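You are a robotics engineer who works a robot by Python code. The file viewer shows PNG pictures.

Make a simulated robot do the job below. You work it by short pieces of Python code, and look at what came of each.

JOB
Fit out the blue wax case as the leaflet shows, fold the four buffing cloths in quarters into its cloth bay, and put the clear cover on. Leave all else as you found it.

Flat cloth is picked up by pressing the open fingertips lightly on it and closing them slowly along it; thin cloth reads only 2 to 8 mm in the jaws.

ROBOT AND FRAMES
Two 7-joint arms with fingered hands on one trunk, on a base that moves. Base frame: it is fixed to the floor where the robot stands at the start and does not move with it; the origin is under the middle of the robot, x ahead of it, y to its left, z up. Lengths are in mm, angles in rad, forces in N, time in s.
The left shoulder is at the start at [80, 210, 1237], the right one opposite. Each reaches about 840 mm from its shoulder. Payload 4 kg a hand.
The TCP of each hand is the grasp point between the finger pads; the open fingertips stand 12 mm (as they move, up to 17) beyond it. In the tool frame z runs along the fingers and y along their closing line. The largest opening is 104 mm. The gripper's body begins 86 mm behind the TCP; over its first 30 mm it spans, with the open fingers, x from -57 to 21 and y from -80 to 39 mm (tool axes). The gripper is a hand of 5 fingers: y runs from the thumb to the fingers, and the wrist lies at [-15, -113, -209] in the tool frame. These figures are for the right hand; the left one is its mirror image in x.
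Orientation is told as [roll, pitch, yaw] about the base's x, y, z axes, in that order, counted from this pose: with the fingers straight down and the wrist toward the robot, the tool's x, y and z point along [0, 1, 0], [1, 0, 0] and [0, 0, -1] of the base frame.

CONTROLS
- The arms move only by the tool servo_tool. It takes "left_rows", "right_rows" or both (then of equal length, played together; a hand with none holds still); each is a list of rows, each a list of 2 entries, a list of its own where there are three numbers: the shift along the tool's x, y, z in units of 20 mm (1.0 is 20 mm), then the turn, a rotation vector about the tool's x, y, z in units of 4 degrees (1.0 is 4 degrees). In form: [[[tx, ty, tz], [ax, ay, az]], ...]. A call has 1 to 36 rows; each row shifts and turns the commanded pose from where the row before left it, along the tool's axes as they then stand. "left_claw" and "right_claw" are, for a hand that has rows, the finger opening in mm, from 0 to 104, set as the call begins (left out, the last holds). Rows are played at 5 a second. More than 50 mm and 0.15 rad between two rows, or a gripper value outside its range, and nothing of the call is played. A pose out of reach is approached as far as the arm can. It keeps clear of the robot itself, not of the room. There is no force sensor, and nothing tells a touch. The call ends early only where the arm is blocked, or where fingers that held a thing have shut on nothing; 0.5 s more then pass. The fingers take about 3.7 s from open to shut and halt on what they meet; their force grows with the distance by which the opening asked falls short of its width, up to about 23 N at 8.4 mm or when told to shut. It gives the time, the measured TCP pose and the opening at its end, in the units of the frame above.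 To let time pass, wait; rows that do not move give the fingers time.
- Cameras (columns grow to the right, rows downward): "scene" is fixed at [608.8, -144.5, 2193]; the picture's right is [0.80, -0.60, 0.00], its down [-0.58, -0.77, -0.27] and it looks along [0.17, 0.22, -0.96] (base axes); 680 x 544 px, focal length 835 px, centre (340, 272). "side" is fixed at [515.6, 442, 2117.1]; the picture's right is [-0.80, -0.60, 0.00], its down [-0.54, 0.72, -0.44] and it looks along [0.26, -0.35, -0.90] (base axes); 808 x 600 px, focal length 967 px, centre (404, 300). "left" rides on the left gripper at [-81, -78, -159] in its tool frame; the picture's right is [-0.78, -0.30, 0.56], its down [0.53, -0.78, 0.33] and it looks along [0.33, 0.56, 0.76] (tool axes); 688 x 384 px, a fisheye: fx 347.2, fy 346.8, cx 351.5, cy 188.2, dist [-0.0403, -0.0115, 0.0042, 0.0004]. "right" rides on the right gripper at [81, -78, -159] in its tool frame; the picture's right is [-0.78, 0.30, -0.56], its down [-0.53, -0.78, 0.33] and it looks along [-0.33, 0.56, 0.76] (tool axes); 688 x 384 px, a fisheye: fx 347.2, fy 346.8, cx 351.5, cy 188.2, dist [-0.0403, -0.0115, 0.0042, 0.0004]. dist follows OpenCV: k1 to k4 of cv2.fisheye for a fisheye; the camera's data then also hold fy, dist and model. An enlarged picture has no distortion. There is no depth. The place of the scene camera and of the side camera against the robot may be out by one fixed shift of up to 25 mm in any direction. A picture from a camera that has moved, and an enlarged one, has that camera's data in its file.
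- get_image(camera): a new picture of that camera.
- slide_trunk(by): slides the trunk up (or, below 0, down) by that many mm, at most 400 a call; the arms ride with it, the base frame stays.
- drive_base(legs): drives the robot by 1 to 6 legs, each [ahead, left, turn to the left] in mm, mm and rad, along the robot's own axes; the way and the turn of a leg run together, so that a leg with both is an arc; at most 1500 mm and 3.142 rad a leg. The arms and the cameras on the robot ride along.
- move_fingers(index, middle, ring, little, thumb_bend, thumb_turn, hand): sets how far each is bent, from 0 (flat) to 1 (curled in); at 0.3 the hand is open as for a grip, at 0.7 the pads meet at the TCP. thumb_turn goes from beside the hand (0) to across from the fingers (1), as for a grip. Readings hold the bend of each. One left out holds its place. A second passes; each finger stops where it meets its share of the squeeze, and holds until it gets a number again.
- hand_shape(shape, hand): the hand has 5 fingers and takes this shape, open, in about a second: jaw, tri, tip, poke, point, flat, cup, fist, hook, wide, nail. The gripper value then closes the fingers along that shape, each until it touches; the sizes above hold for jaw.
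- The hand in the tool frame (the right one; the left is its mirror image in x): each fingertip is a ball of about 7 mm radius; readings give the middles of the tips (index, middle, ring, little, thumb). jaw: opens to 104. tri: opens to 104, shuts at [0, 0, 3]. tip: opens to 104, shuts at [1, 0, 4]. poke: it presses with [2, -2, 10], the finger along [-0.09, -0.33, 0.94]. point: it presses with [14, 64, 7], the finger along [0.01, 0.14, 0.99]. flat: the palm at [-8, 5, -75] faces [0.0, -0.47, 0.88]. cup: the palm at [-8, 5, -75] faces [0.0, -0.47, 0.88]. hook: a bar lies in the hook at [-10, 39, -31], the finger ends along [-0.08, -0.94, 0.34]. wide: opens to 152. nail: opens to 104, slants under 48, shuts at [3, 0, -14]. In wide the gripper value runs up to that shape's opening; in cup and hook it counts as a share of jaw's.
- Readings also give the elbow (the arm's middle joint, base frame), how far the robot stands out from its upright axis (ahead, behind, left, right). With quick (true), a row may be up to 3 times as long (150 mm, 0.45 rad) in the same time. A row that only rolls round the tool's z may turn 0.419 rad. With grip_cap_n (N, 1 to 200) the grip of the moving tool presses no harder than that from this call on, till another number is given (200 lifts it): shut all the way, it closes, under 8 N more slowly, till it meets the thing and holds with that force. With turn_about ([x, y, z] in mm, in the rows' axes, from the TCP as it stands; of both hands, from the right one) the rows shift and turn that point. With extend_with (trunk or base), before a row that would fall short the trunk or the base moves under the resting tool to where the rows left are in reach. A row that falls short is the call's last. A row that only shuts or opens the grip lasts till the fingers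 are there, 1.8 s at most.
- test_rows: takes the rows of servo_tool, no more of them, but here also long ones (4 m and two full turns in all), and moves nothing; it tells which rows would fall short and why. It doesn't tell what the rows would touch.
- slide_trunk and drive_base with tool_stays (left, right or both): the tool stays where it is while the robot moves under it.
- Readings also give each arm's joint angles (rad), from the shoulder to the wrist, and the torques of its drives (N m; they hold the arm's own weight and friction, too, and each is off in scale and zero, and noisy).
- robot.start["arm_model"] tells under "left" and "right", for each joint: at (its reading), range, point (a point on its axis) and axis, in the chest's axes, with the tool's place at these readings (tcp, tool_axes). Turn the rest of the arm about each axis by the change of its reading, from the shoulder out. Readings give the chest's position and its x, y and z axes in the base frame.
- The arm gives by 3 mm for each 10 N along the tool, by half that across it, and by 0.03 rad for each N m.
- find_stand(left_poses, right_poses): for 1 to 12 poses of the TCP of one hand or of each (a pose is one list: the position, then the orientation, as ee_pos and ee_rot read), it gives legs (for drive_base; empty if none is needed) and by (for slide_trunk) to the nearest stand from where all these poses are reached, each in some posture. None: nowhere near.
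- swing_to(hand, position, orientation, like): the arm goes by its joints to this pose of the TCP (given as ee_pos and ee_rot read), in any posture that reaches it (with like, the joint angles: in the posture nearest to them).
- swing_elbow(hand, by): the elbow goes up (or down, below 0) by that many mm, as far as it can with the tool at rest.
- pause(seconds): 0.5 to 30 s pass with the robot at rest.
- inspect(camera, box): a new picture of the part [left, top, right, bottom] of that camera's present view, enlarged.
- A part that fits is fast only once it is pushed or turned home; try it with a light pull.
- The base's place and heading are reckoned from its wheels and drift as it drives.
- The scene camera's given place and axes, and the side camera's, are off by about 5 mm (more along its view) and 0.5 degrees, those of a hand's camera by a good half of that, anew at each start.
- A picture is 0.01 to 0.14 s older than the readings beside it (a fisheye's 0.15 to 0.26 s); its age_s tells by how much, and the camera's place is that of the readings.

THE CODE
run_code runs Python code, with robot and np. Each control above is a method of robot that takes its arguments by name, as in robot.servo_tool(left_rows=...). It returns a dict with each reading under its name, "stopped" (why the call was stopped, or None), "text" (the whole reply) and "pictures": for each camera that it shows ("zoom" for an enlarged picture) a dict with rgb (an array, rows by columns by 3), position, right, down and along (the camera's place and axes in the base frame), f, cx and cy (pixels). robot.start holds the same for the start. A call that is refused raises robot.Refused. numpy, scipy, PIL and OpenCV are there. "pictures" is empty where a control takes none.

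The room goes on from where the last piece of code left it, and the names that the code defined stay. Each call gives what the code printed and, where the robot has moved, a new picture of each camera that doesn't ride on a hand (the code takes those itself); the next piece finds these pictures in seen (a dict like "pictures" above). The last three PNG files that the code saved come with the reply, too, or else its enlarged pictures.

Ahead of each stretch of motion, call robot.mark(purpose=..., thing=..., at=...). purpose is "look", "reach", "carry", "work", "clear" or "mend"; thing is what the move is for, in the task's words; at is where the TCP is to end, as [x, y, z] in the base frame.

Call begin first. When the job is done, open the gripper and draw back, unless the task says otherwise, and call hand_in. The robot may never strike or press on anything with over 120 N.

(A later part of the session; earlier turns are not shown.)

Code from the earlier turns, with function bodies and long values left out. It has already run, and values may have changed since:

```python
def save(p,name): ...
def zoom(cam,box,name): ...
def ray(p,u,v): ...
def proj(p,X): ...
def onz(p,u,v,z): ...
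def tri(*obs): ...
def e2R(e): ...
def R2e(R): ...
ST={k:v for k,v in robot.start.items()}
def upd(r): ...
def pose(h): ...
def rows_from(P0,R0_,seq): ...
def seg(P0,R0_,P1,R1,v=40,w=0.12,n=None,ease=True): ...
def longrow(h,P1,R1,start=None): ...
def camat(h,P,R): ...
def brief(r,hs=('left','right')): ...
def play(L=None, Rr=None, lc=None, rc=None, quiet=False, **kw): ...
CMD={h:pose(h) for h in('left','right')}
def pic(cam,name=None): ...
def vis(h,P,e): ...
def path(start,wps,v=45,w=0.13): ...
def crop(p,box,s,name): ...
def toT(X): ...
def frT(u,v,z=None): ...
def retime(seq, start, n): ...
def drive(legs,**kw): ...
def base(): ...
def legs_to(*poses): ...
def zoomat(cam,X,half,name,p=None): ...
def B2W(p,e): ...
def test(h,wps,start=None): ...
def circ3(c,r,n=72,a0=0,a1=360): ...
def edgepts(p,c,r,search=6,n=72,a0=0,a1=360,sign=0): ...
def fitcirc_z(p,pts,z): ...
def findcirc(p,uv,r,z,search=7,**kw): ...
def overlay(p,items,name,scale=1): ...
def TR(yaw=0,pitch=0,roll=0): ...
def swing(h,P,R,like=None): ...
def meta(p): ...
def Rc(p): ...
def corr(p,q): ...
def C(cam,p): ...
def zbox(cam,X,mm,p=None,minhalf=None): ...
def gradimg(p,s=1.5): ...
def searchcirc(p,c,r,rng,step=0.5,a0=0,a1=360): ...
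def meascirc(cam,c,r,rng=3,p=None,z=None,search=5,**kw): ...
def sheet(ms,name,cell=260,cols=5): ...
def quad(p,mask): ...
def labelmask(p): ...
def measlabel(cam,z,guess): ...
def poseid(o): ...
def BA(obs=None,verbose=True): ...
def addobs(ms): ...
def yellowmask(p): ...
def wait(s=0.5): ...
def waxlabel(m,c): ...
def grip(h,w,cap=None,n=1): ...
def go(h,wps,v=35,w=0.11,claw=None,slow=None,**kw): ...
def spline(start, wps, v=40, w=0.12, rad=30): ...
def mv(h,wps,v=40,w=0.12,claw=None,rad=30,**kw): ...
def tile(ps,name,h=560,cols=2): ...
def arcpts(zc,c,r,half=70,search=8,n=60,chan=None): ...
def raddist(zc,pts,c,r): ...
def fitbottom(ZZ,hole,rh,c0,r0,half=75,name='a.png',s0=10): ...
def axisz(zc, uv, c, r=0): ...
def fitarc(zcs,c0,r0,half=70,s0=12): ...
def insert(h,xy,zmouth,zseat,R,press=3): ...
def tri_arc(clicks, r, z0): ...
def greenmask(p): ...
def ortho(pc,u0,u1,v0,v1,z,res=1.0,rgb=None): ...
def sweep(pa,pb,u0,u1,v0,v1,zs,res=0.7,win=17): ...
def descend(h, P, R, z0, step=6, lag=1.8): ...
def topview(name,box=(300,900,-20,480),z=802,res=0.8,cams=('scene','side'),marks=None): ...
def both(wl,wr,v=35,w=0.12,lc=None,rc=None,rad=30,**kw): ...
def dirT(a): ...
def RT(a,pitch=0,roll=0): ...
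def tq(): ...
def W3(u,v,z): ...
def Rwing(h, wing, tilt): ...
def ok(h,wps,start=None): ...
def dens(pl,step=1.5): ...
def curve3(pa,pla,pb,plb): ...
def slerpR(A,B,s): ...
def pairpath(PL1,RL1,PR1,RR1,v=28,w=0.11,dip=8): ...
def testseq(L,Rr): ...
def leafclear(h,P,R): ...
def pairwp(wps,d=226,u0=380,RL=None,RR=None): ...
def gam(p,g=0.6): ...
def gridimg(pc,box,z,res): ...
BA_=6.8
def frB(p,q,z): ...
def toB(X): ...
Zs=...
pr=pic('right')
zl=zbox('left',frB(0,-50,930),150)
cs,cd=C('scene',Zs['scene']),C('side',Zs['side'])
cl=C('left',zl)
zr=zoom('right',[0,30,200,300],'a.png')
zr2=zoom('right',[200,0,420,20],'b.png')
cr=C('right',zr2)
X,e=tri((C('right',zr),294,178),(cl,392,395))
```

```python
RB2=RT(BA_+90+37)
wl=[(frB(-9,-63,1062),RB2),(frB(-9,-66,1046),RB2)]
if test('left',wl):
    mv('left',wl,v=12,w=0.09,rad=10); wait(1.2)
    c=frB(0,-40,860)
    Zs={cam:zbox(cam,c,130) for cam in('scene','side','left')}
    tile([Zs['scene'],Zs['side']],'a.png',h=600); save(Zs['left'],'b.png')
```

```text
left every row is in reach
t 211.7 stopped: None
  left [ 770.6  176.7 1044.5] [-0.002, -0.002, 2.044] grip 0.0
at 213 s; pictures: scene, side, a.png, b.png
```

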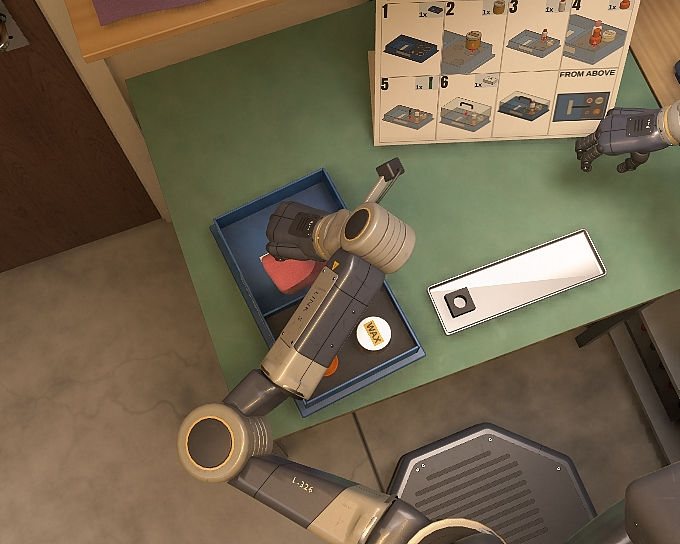

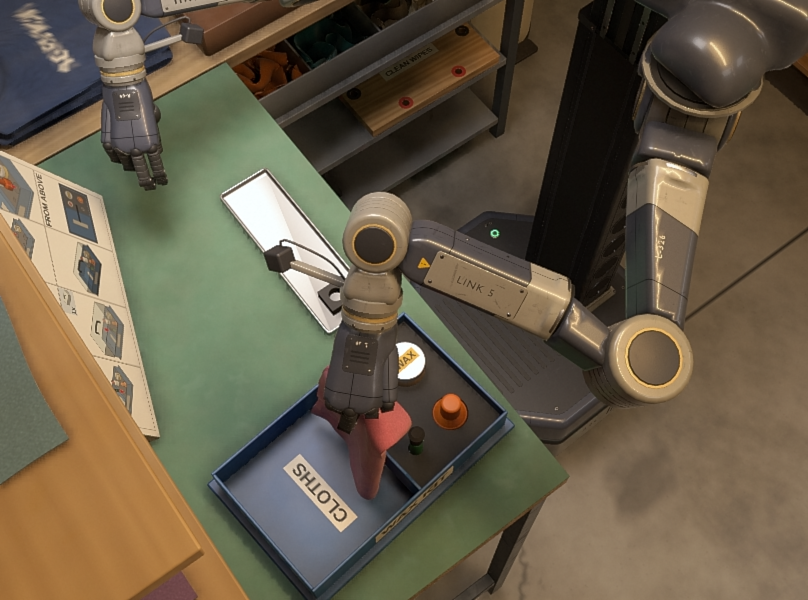

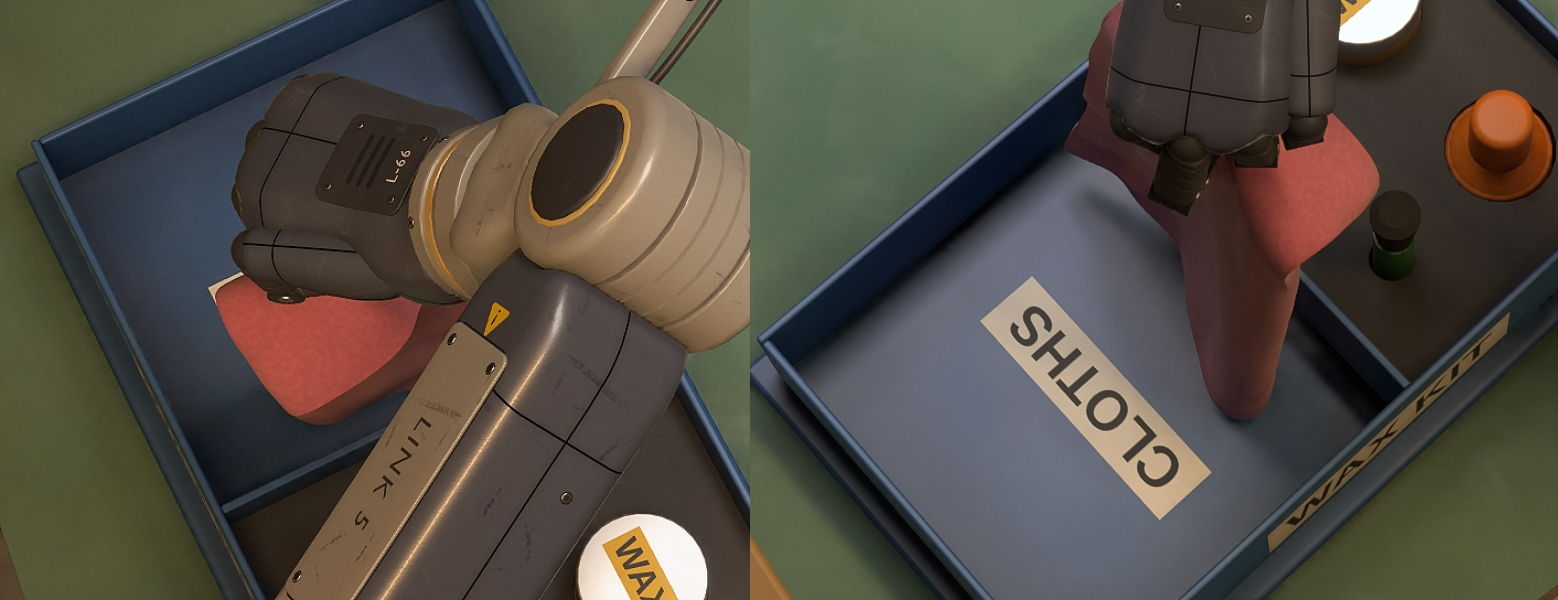

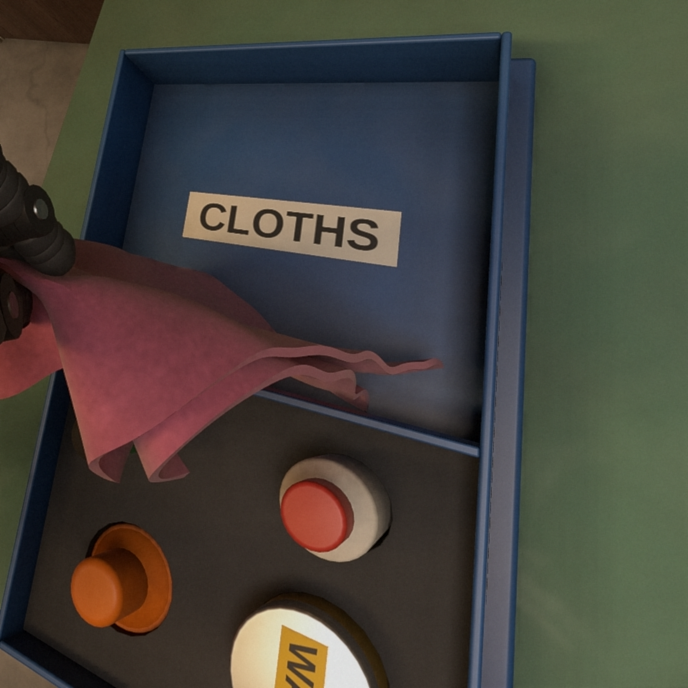

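```python
robot.mark(purpose='work',thing='buffing cloth',at=frB(0,5,835).tolist())
wl=[(frB(-12,-42,1014),RB2),(frB(-6,60,890),RT(BA_+90+12))]
if test('left',wl):
    mv('left',wl,v=15,w=0.09,rad=14); wait(0.7)
    c=frB(0,0,840)
    Zs={cam:zbox(cam,c,130) for cam in('scene','side','left')}
    tile([Zs['scene'],Zs['side']],'a.png',h=600); save(Zs['left'],'b.png')
```

```text
left every row is in reach
t 216.7 stopped: None
  left [794.7 300.5 888.6] [0.0, -0.004, 1.607] grip 0.0
at 217 s; pictures: scene, side, a.png, b.png
```

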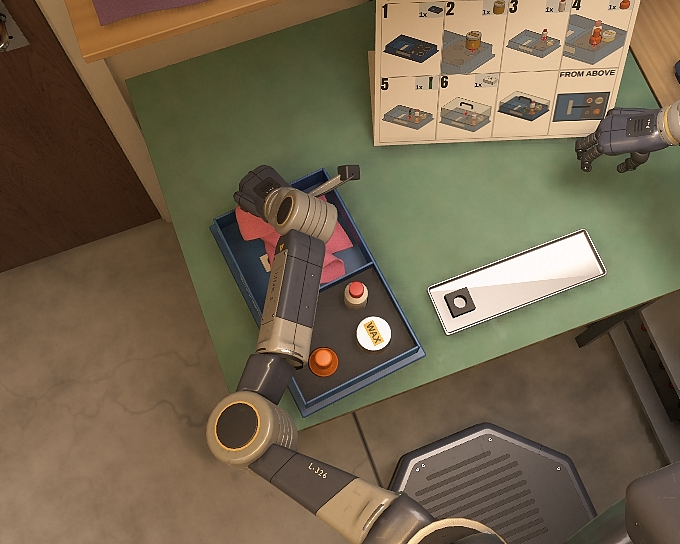

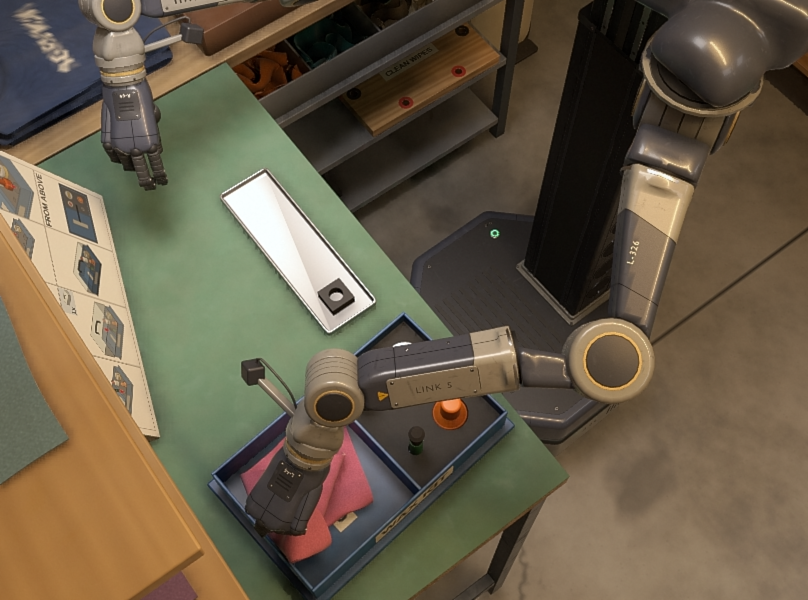

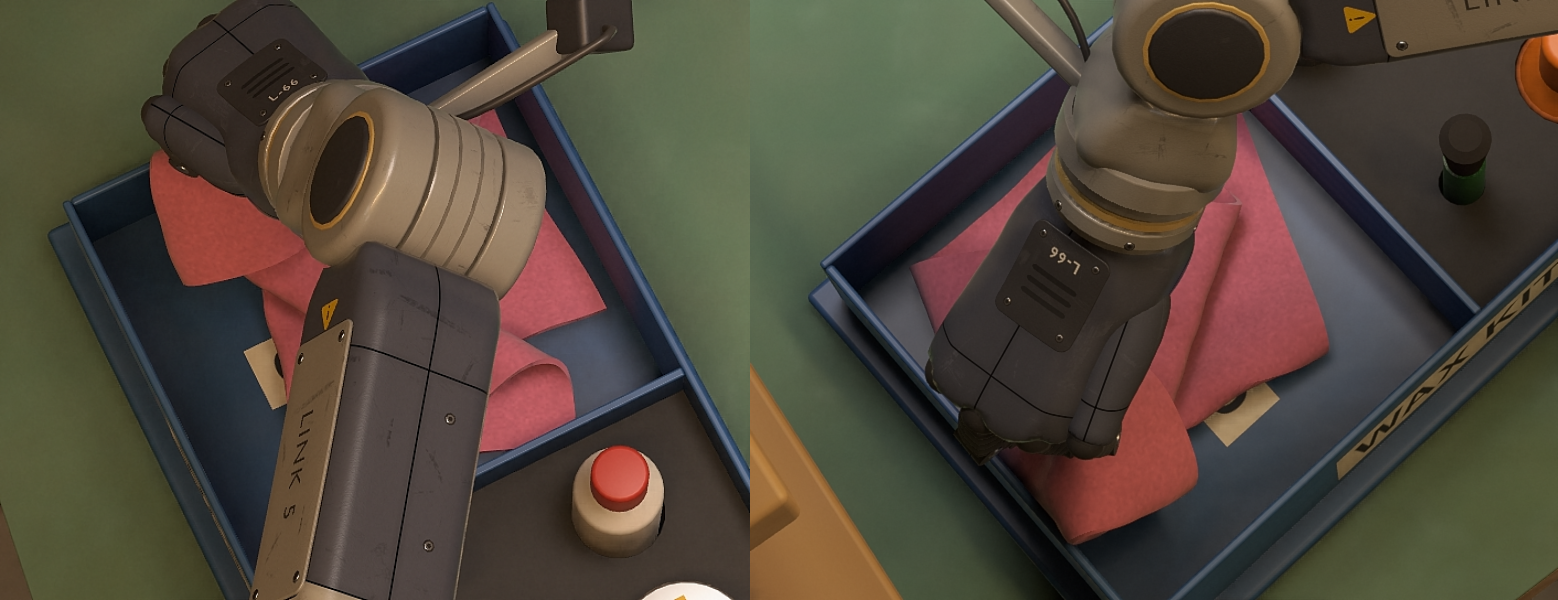

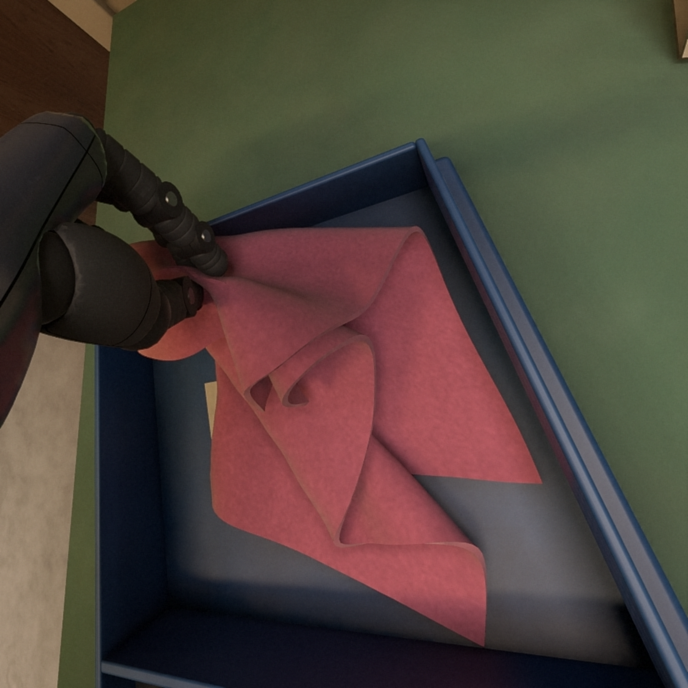

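```python
wl=[(frB(0,0,1000),RT(BA_+90+15)),(frB(10,-10,1125),RT(BA_+90)),(frT(420,240,1125),RT(60)),(frT(665,205,1070),RT(38))]
wr=[(frT(800,120,980),RT(130))]
if test('left',wl) and test('right',wr):
    robot.mark(purpose='mend',thing='buffing cloth',at=frT(420,224,820).tolist())
    both(wl,wr,v=28,w=0.1); wait(1.2)
    c=frT(660,205,930)
    Zs={cam:zbox(cam,c,170) for cam in('scene','side','left','right')}
    tile([z for z in Zs.values() if z],'a.png')
```

```text
left every row is in reach
right every row is in reach
t 223.2 stopped: None
  left [1229.8   23.9 1067. ] [0.005, 0.002, 0.375] grip 0.0
  right [1333.5  -95.9  979.9] [0.0, -0.003, 1.981] grip 37.6
at 225 s; pictures: scene, side, a.png
```

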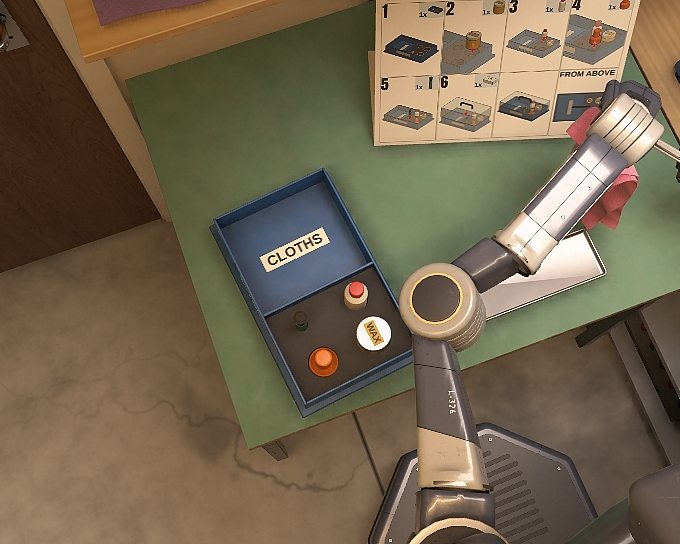

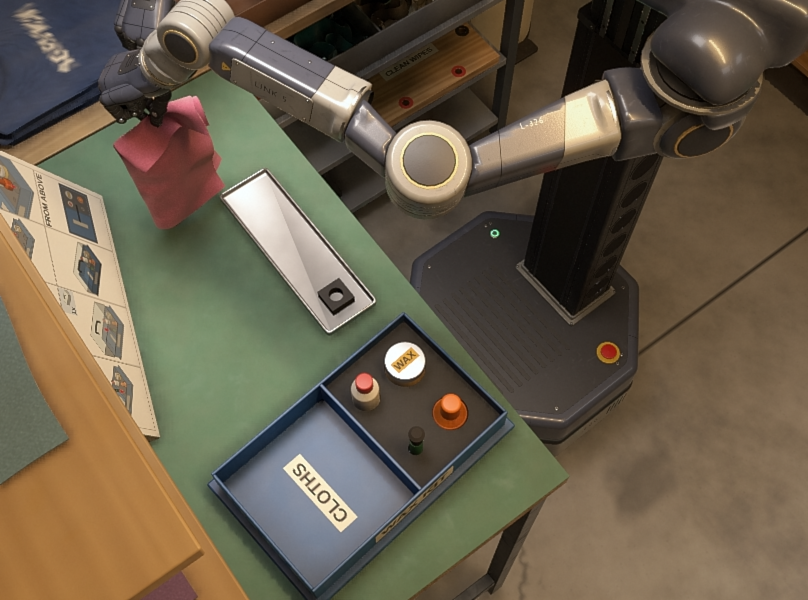

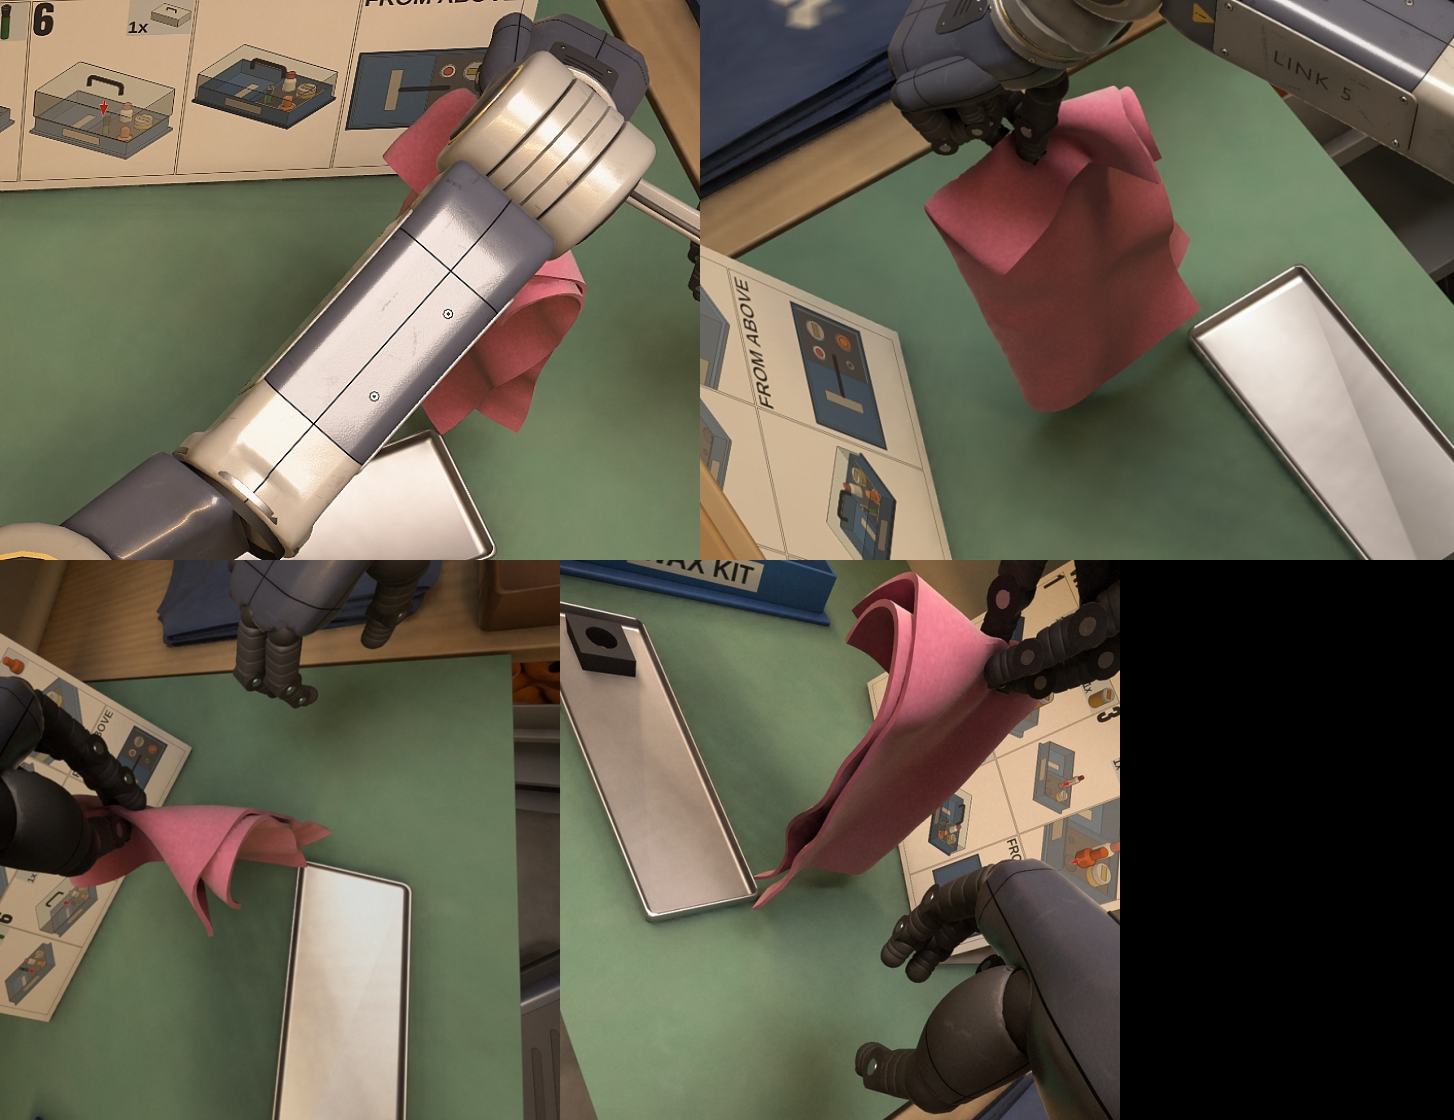

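```python
wl=[(frT(680,222,1050),RT(27)),(frT(625,226,1012),RT(22)),(frT(520,228,905),RT(10)),(frT(428,228,824),RT(0))]
if test('left',wl):
    mv('left',wl[:1],v=15,w=0.09); mv('left',wl[1:],v=18,w=0.09,rad=14); wait(0.6)
    TVW=topview('a.png',box=(330,730,80,430),res=0.55,z=808)
    tile([zbox('left',frT(470,225,815),130),zbox('right',frT(520,225,815),150)],'b.png')
```

```text
left every row is in reach
t 227.5 stopped: None
  left [1247.5   35.9 1048.1] [0.002, 0.004, 0.183] grip 0.0
t 231.8 stopped: None
  left [1007.   113.1  824.2] [0.0, -0.002, -0.291] grip 0.0
at 232 s; pictures: scene, side, a.png, b.png
```

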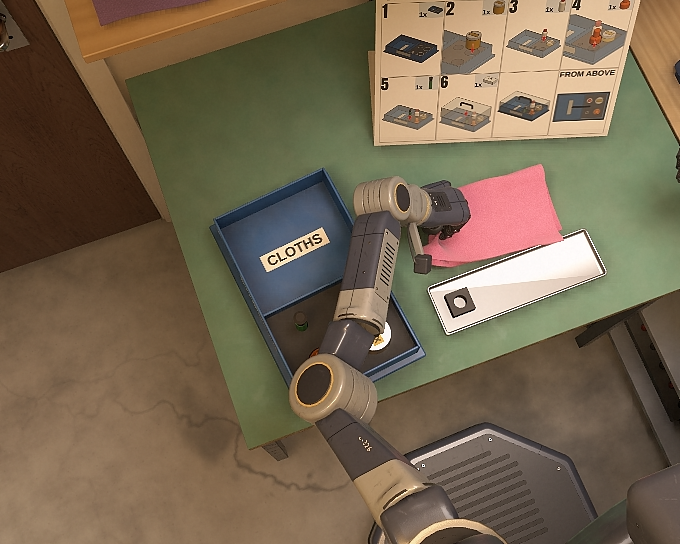

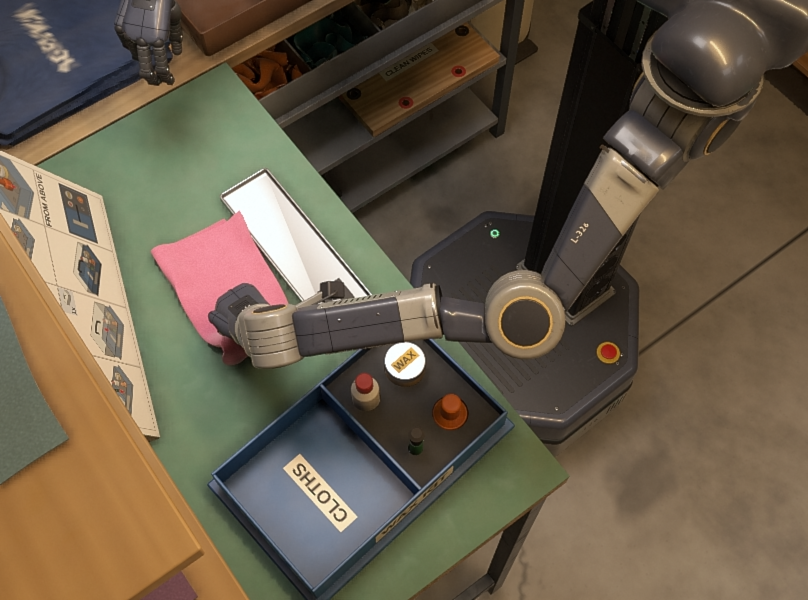

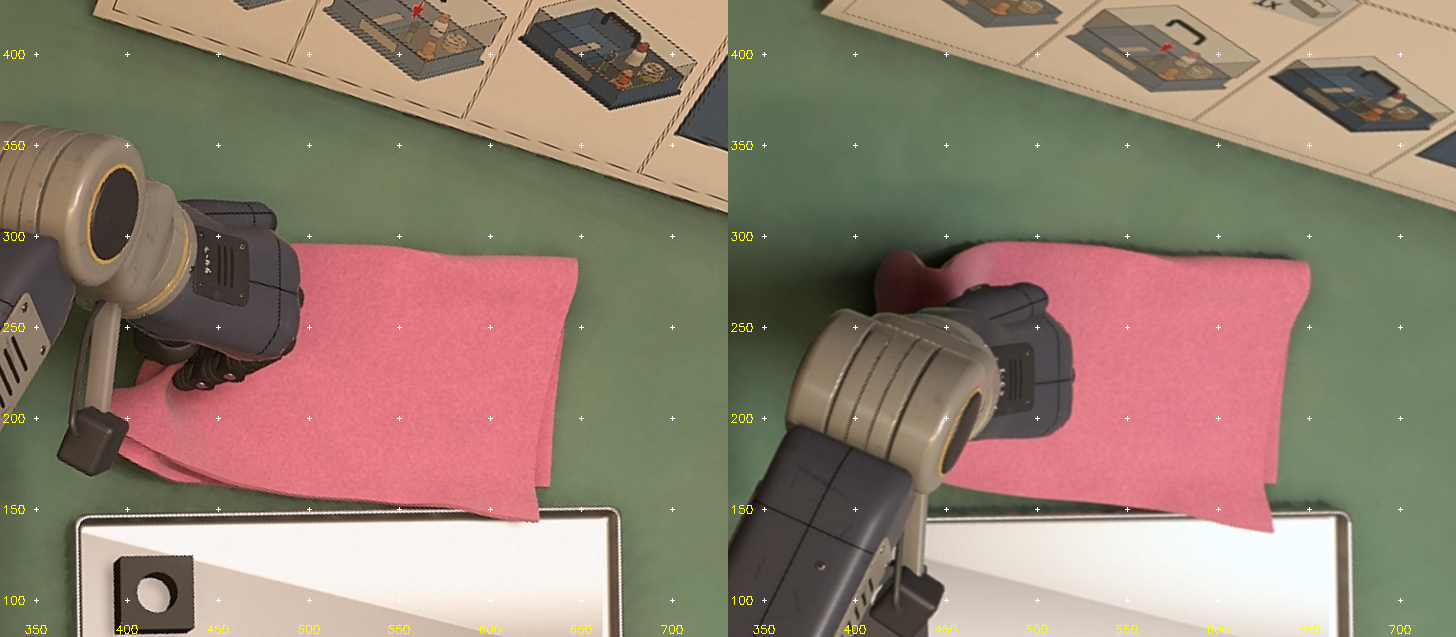

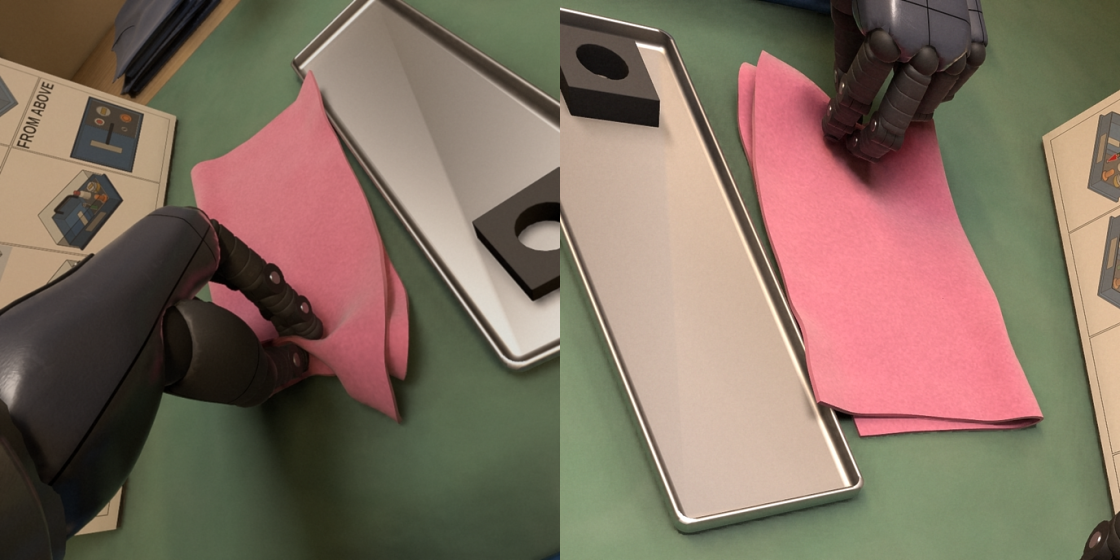

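```python
P0=frT(428,228,818)
s=[(P0,RT(0))]+[(frT(428-25*i/9,228,817.5),RT(0)) for i in range(1,10)]
play(s[:1],None,quiet=True); play(s[1:],None,lc=52)
mv('left',[(frT(398,228,870),RT(0)),(frT(330,215,945),RT(25))],v=30); wait()
TVW=topview('a.png',box=(330,730,80,430),res=0.55,z=808)
tile([zbox('left',frT(440,225,815),130),zbox('right',frT(520,225,815),150)],'b.png')
```

```text
t 235.2 stopped: None
  left [983.6 120.4 816.3] [-0.002, -0.002, -0.291] grip 52.2
t 237.6 stopped: None
  left [910.8 129.5 942.9] [0.005, 0.002, 0.145] grip 52.4
at 238 s; pictures: scene, side, a.png, b.png
```

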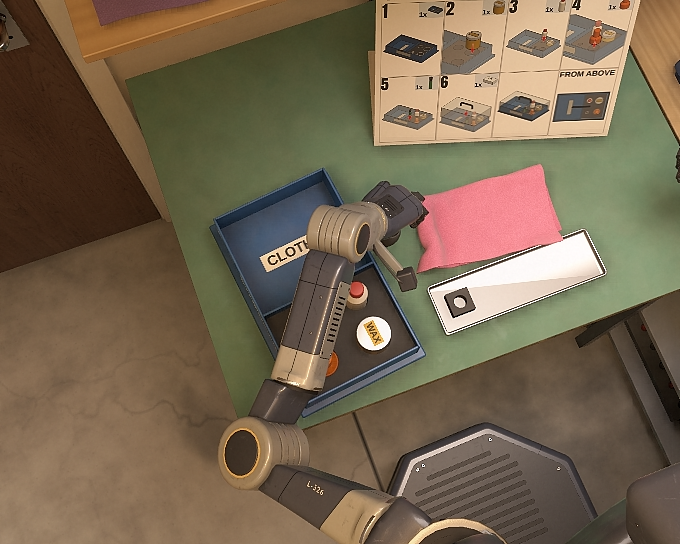

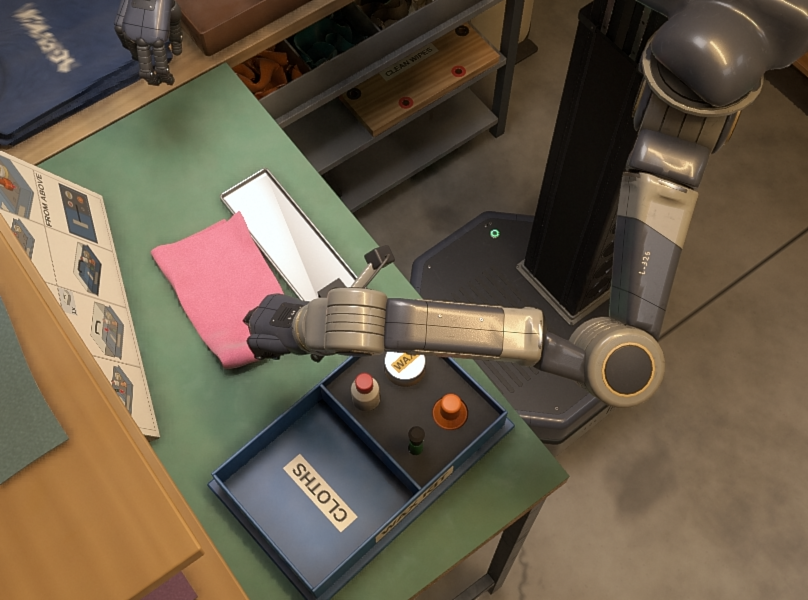

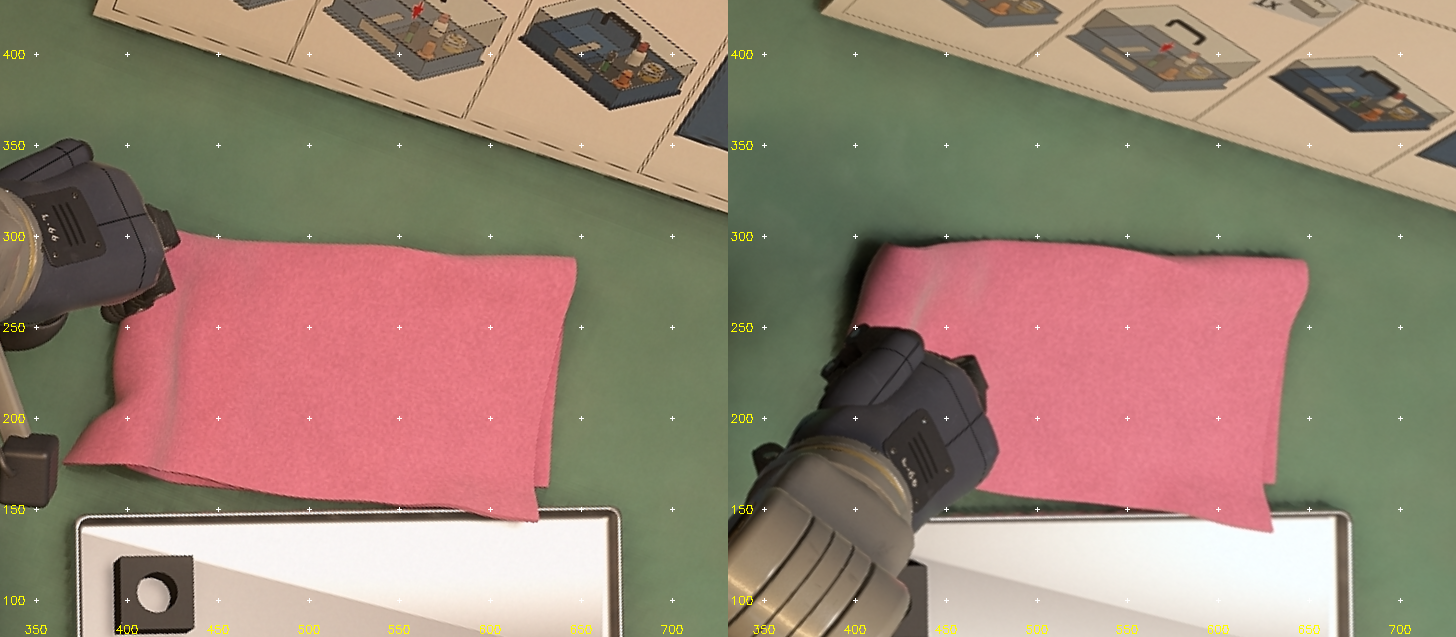

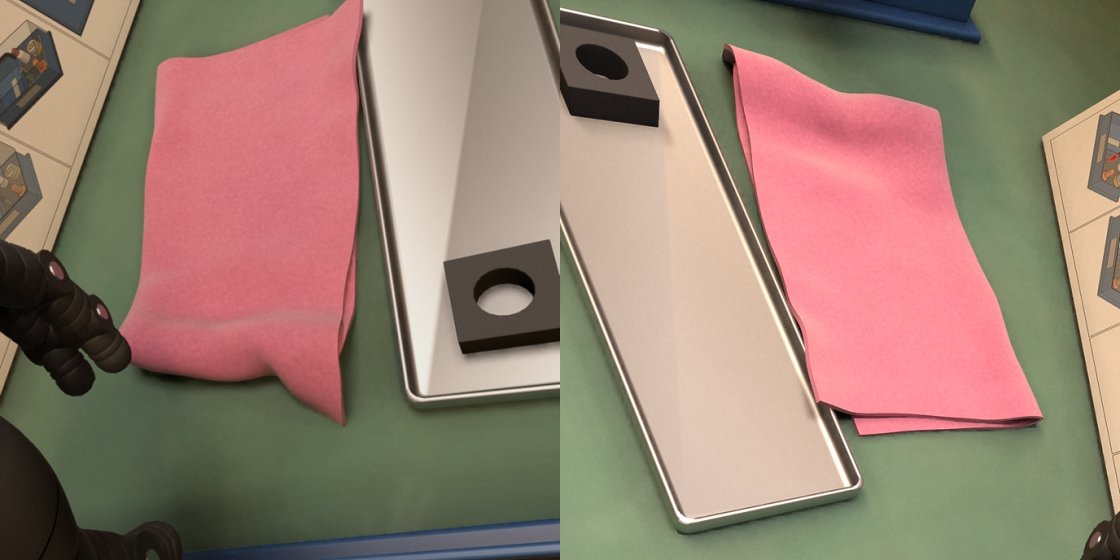

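```python
pE=np.array([497,227.]); aE=-3
wl=[(frT(*pE,885),RT(aE)),(frT(*pE,824),RT(aE))]
if test('left',wl):
    robot.mark(purpose='reach',thing='buffing cloth',at=frT(*pE,815).tolist())
    s=spline(CMD['left'],wl,30,0.12,30)+[(frT(*pE,818),RT(aE)),(frT(*pE,814.5),RT(aE))]
    play(s,None,lc=58); print(tq()['left'])
    robot.mark(purpose='work',thing='buffing cloth',at=frT(*pE,960).tolist())
    r=play([CMD['left']]*9,None,lc=0,grip_cap_n=10); print(ST['left_fingertips'],tq()['left'])
    za=zbox('left',frT(*pE,815),120)
    mv('left',[(frT(*pE,985),RT(aE))],v=16); wait(1.0); print(ST['left_fingertips'])
    c=frT(*pE,910)
    Zs={cam:zbox(cam,c,130) for cam in('scene','side','left','right')}
    tile([z for z in Zs.values() if z],'a.png'); save(za,'b.png')
```

```text
left every row is in reach
t 240.8 stopped: None
  left [1074.7   92.8  815. ] [-0.002, 0.0, -0.344] grip 56.9
[14.11  1.47  3.11  0.28]
t 245.3 stopped: None
  left [1075.6   93.   815.4] [0.0, 0.0, -0.345] grip 0.2
[[-8.1, -0.4, 2.0], [10.0, -1.0, 4.0], [25.1, -4.8, -66.5], [37.3, -5.5, -71.2], [-0.8, -17.0, 1.9]] [14.04  1.    2.36  0.22]
t 248.1 stopped: None
  left [1074.    93.   982.9] [0.0, 0.002, -0.344] grip 0.0
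[[-7.1, 0.2, 2.9], [9.5, -1.8, 3.2], [25.1, -4.5, -64.9], [37.3, -5.5, -71.2], [-0.7, -16.0, 2.8]]
at 249 s; pictures: scene, side, a.png, b.png
```

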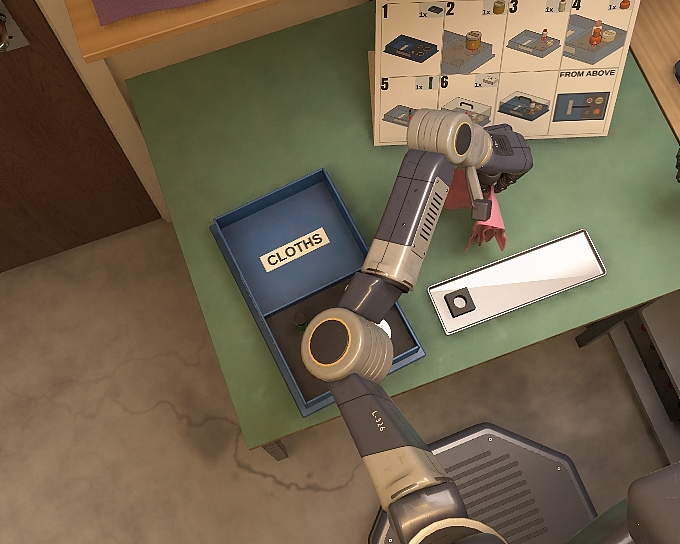

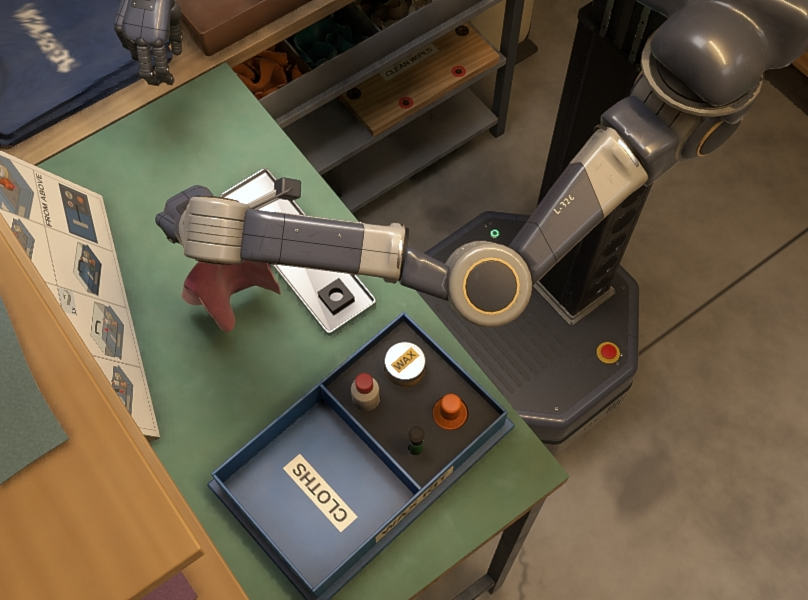

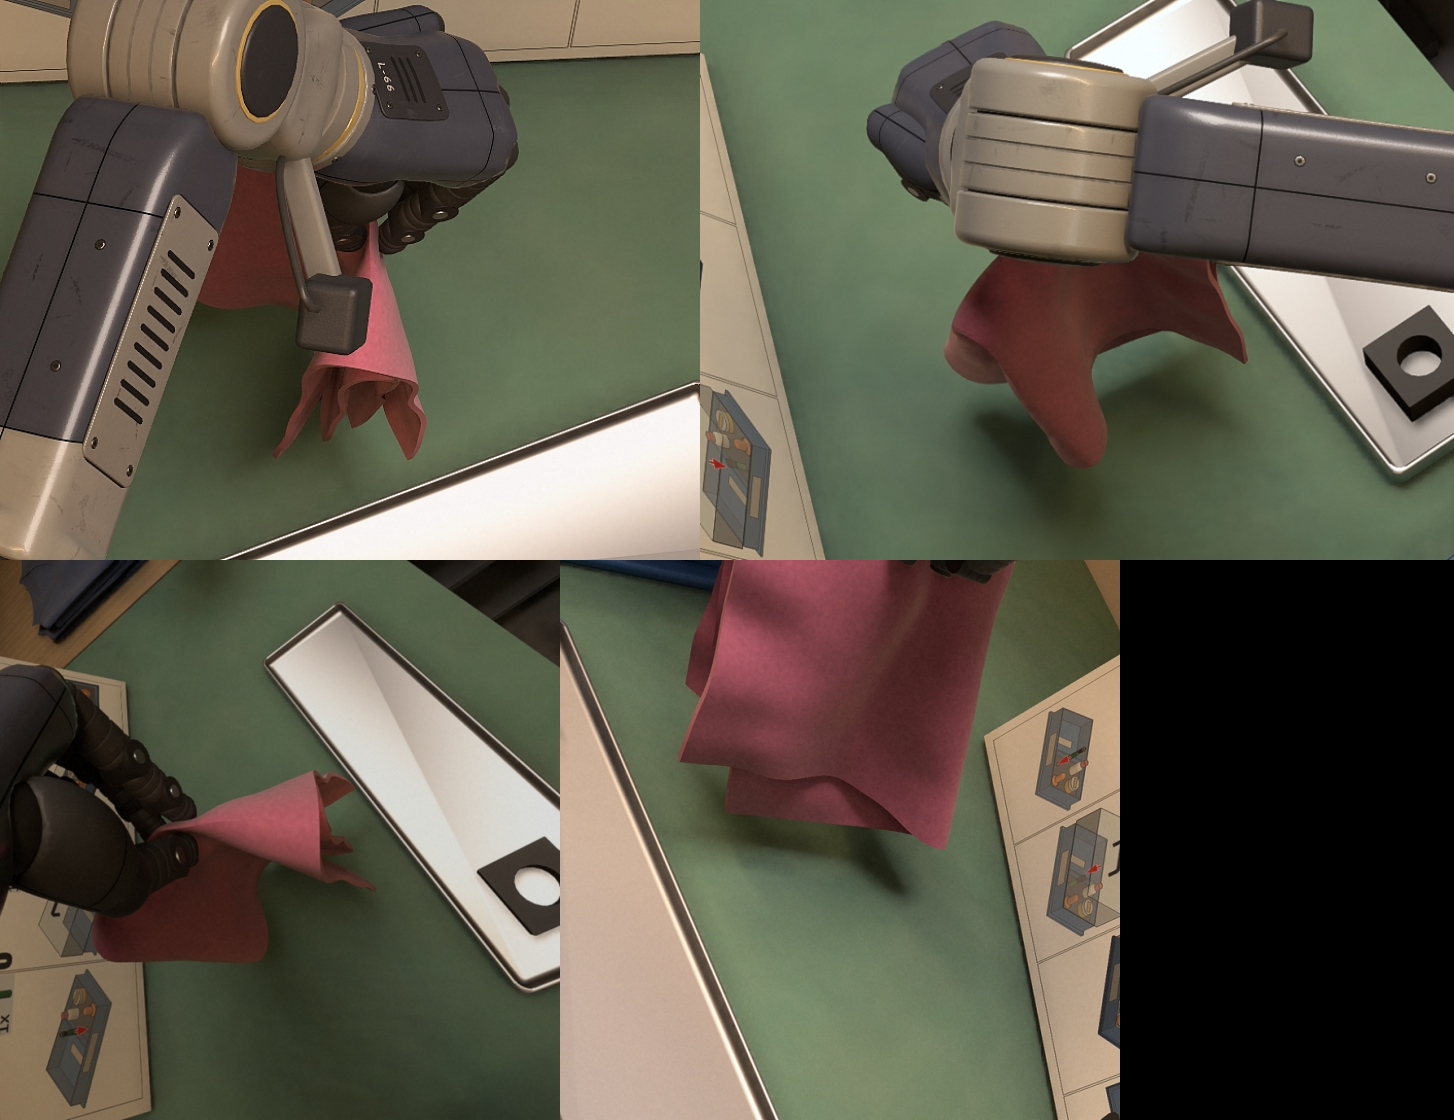

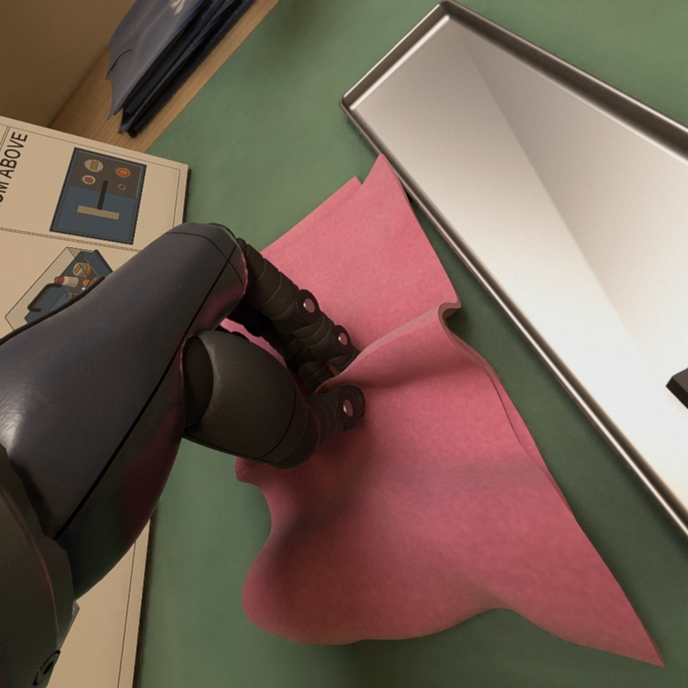

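```python
RA=RT(BA_)
wl1=[(frT(430,260,1030),RT(5)),(frB(-60,0,1030),RT(BA_+8)),(frB(-135,0,1015),RA),(frB(-140,0,985),RA)]
wl2=[(frB(-100,0,945),RA),(frB(-40,0,900),RA),(frB(30,0,878),RA),(frB(52,0,836),RA)]
test('left',wl1+wl2)
for a in(20,35,50): print(a,ok('left',[(frB(-140,0,985),RT(a))]))
```

```text
left every row is in reach
20 True
35 True
50 True
at 250 s; pictures: scene, side
```

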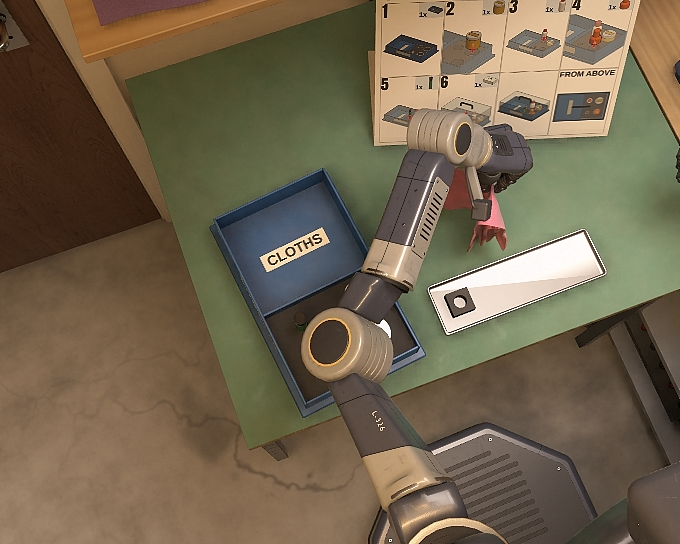

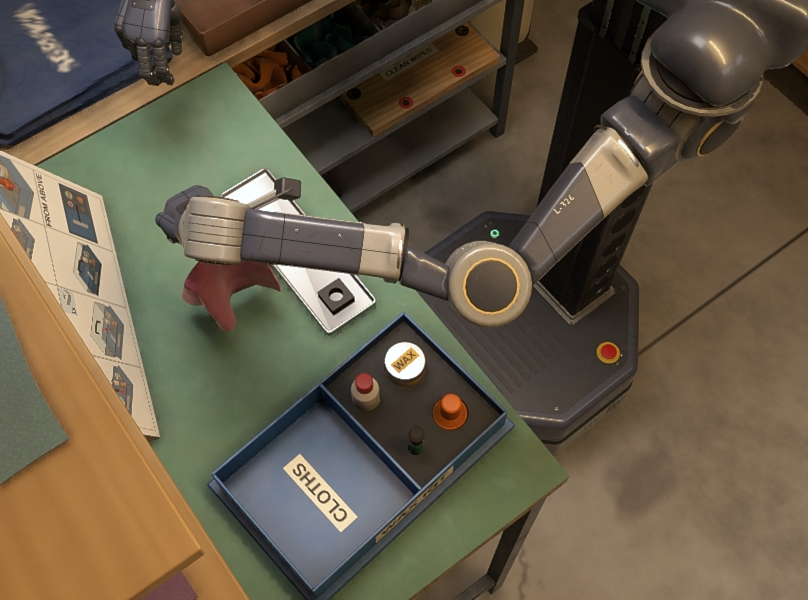

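```python
robot.mark(purpose='carry',thing='buffing cloth',at=wl2[-1][0].tolist())
mv('left',wl1,v=30,w=0.1); wait(0.8)
c=frB(-135,0,910); Zs={cam:zbox(cam,c,120) for cam in('scene','side','left')}; tile([z for z in Zs.values() if z],'b.png',cols=3,h=420)
mv('left',wl2,v=14,rad=20); wait(0.6)
c=frB(0,0,830); Zs={cam:zbox(cam,c,125) for cam in('scene','side','left')}; tile([z for z in Zs.values() if z],'a.png')
```

```text
t 254.4 stopped: None
  left [652.4 264.  983.6] [0.003, 0.005, -0.169] grip 0.0
t 259.4 stopped: None
  left [842.3 230.9 834.6] [0.003, 0.005, -0.169] grip 0.0
at 260 s; pictures: scene, side, b.png, a.png
```

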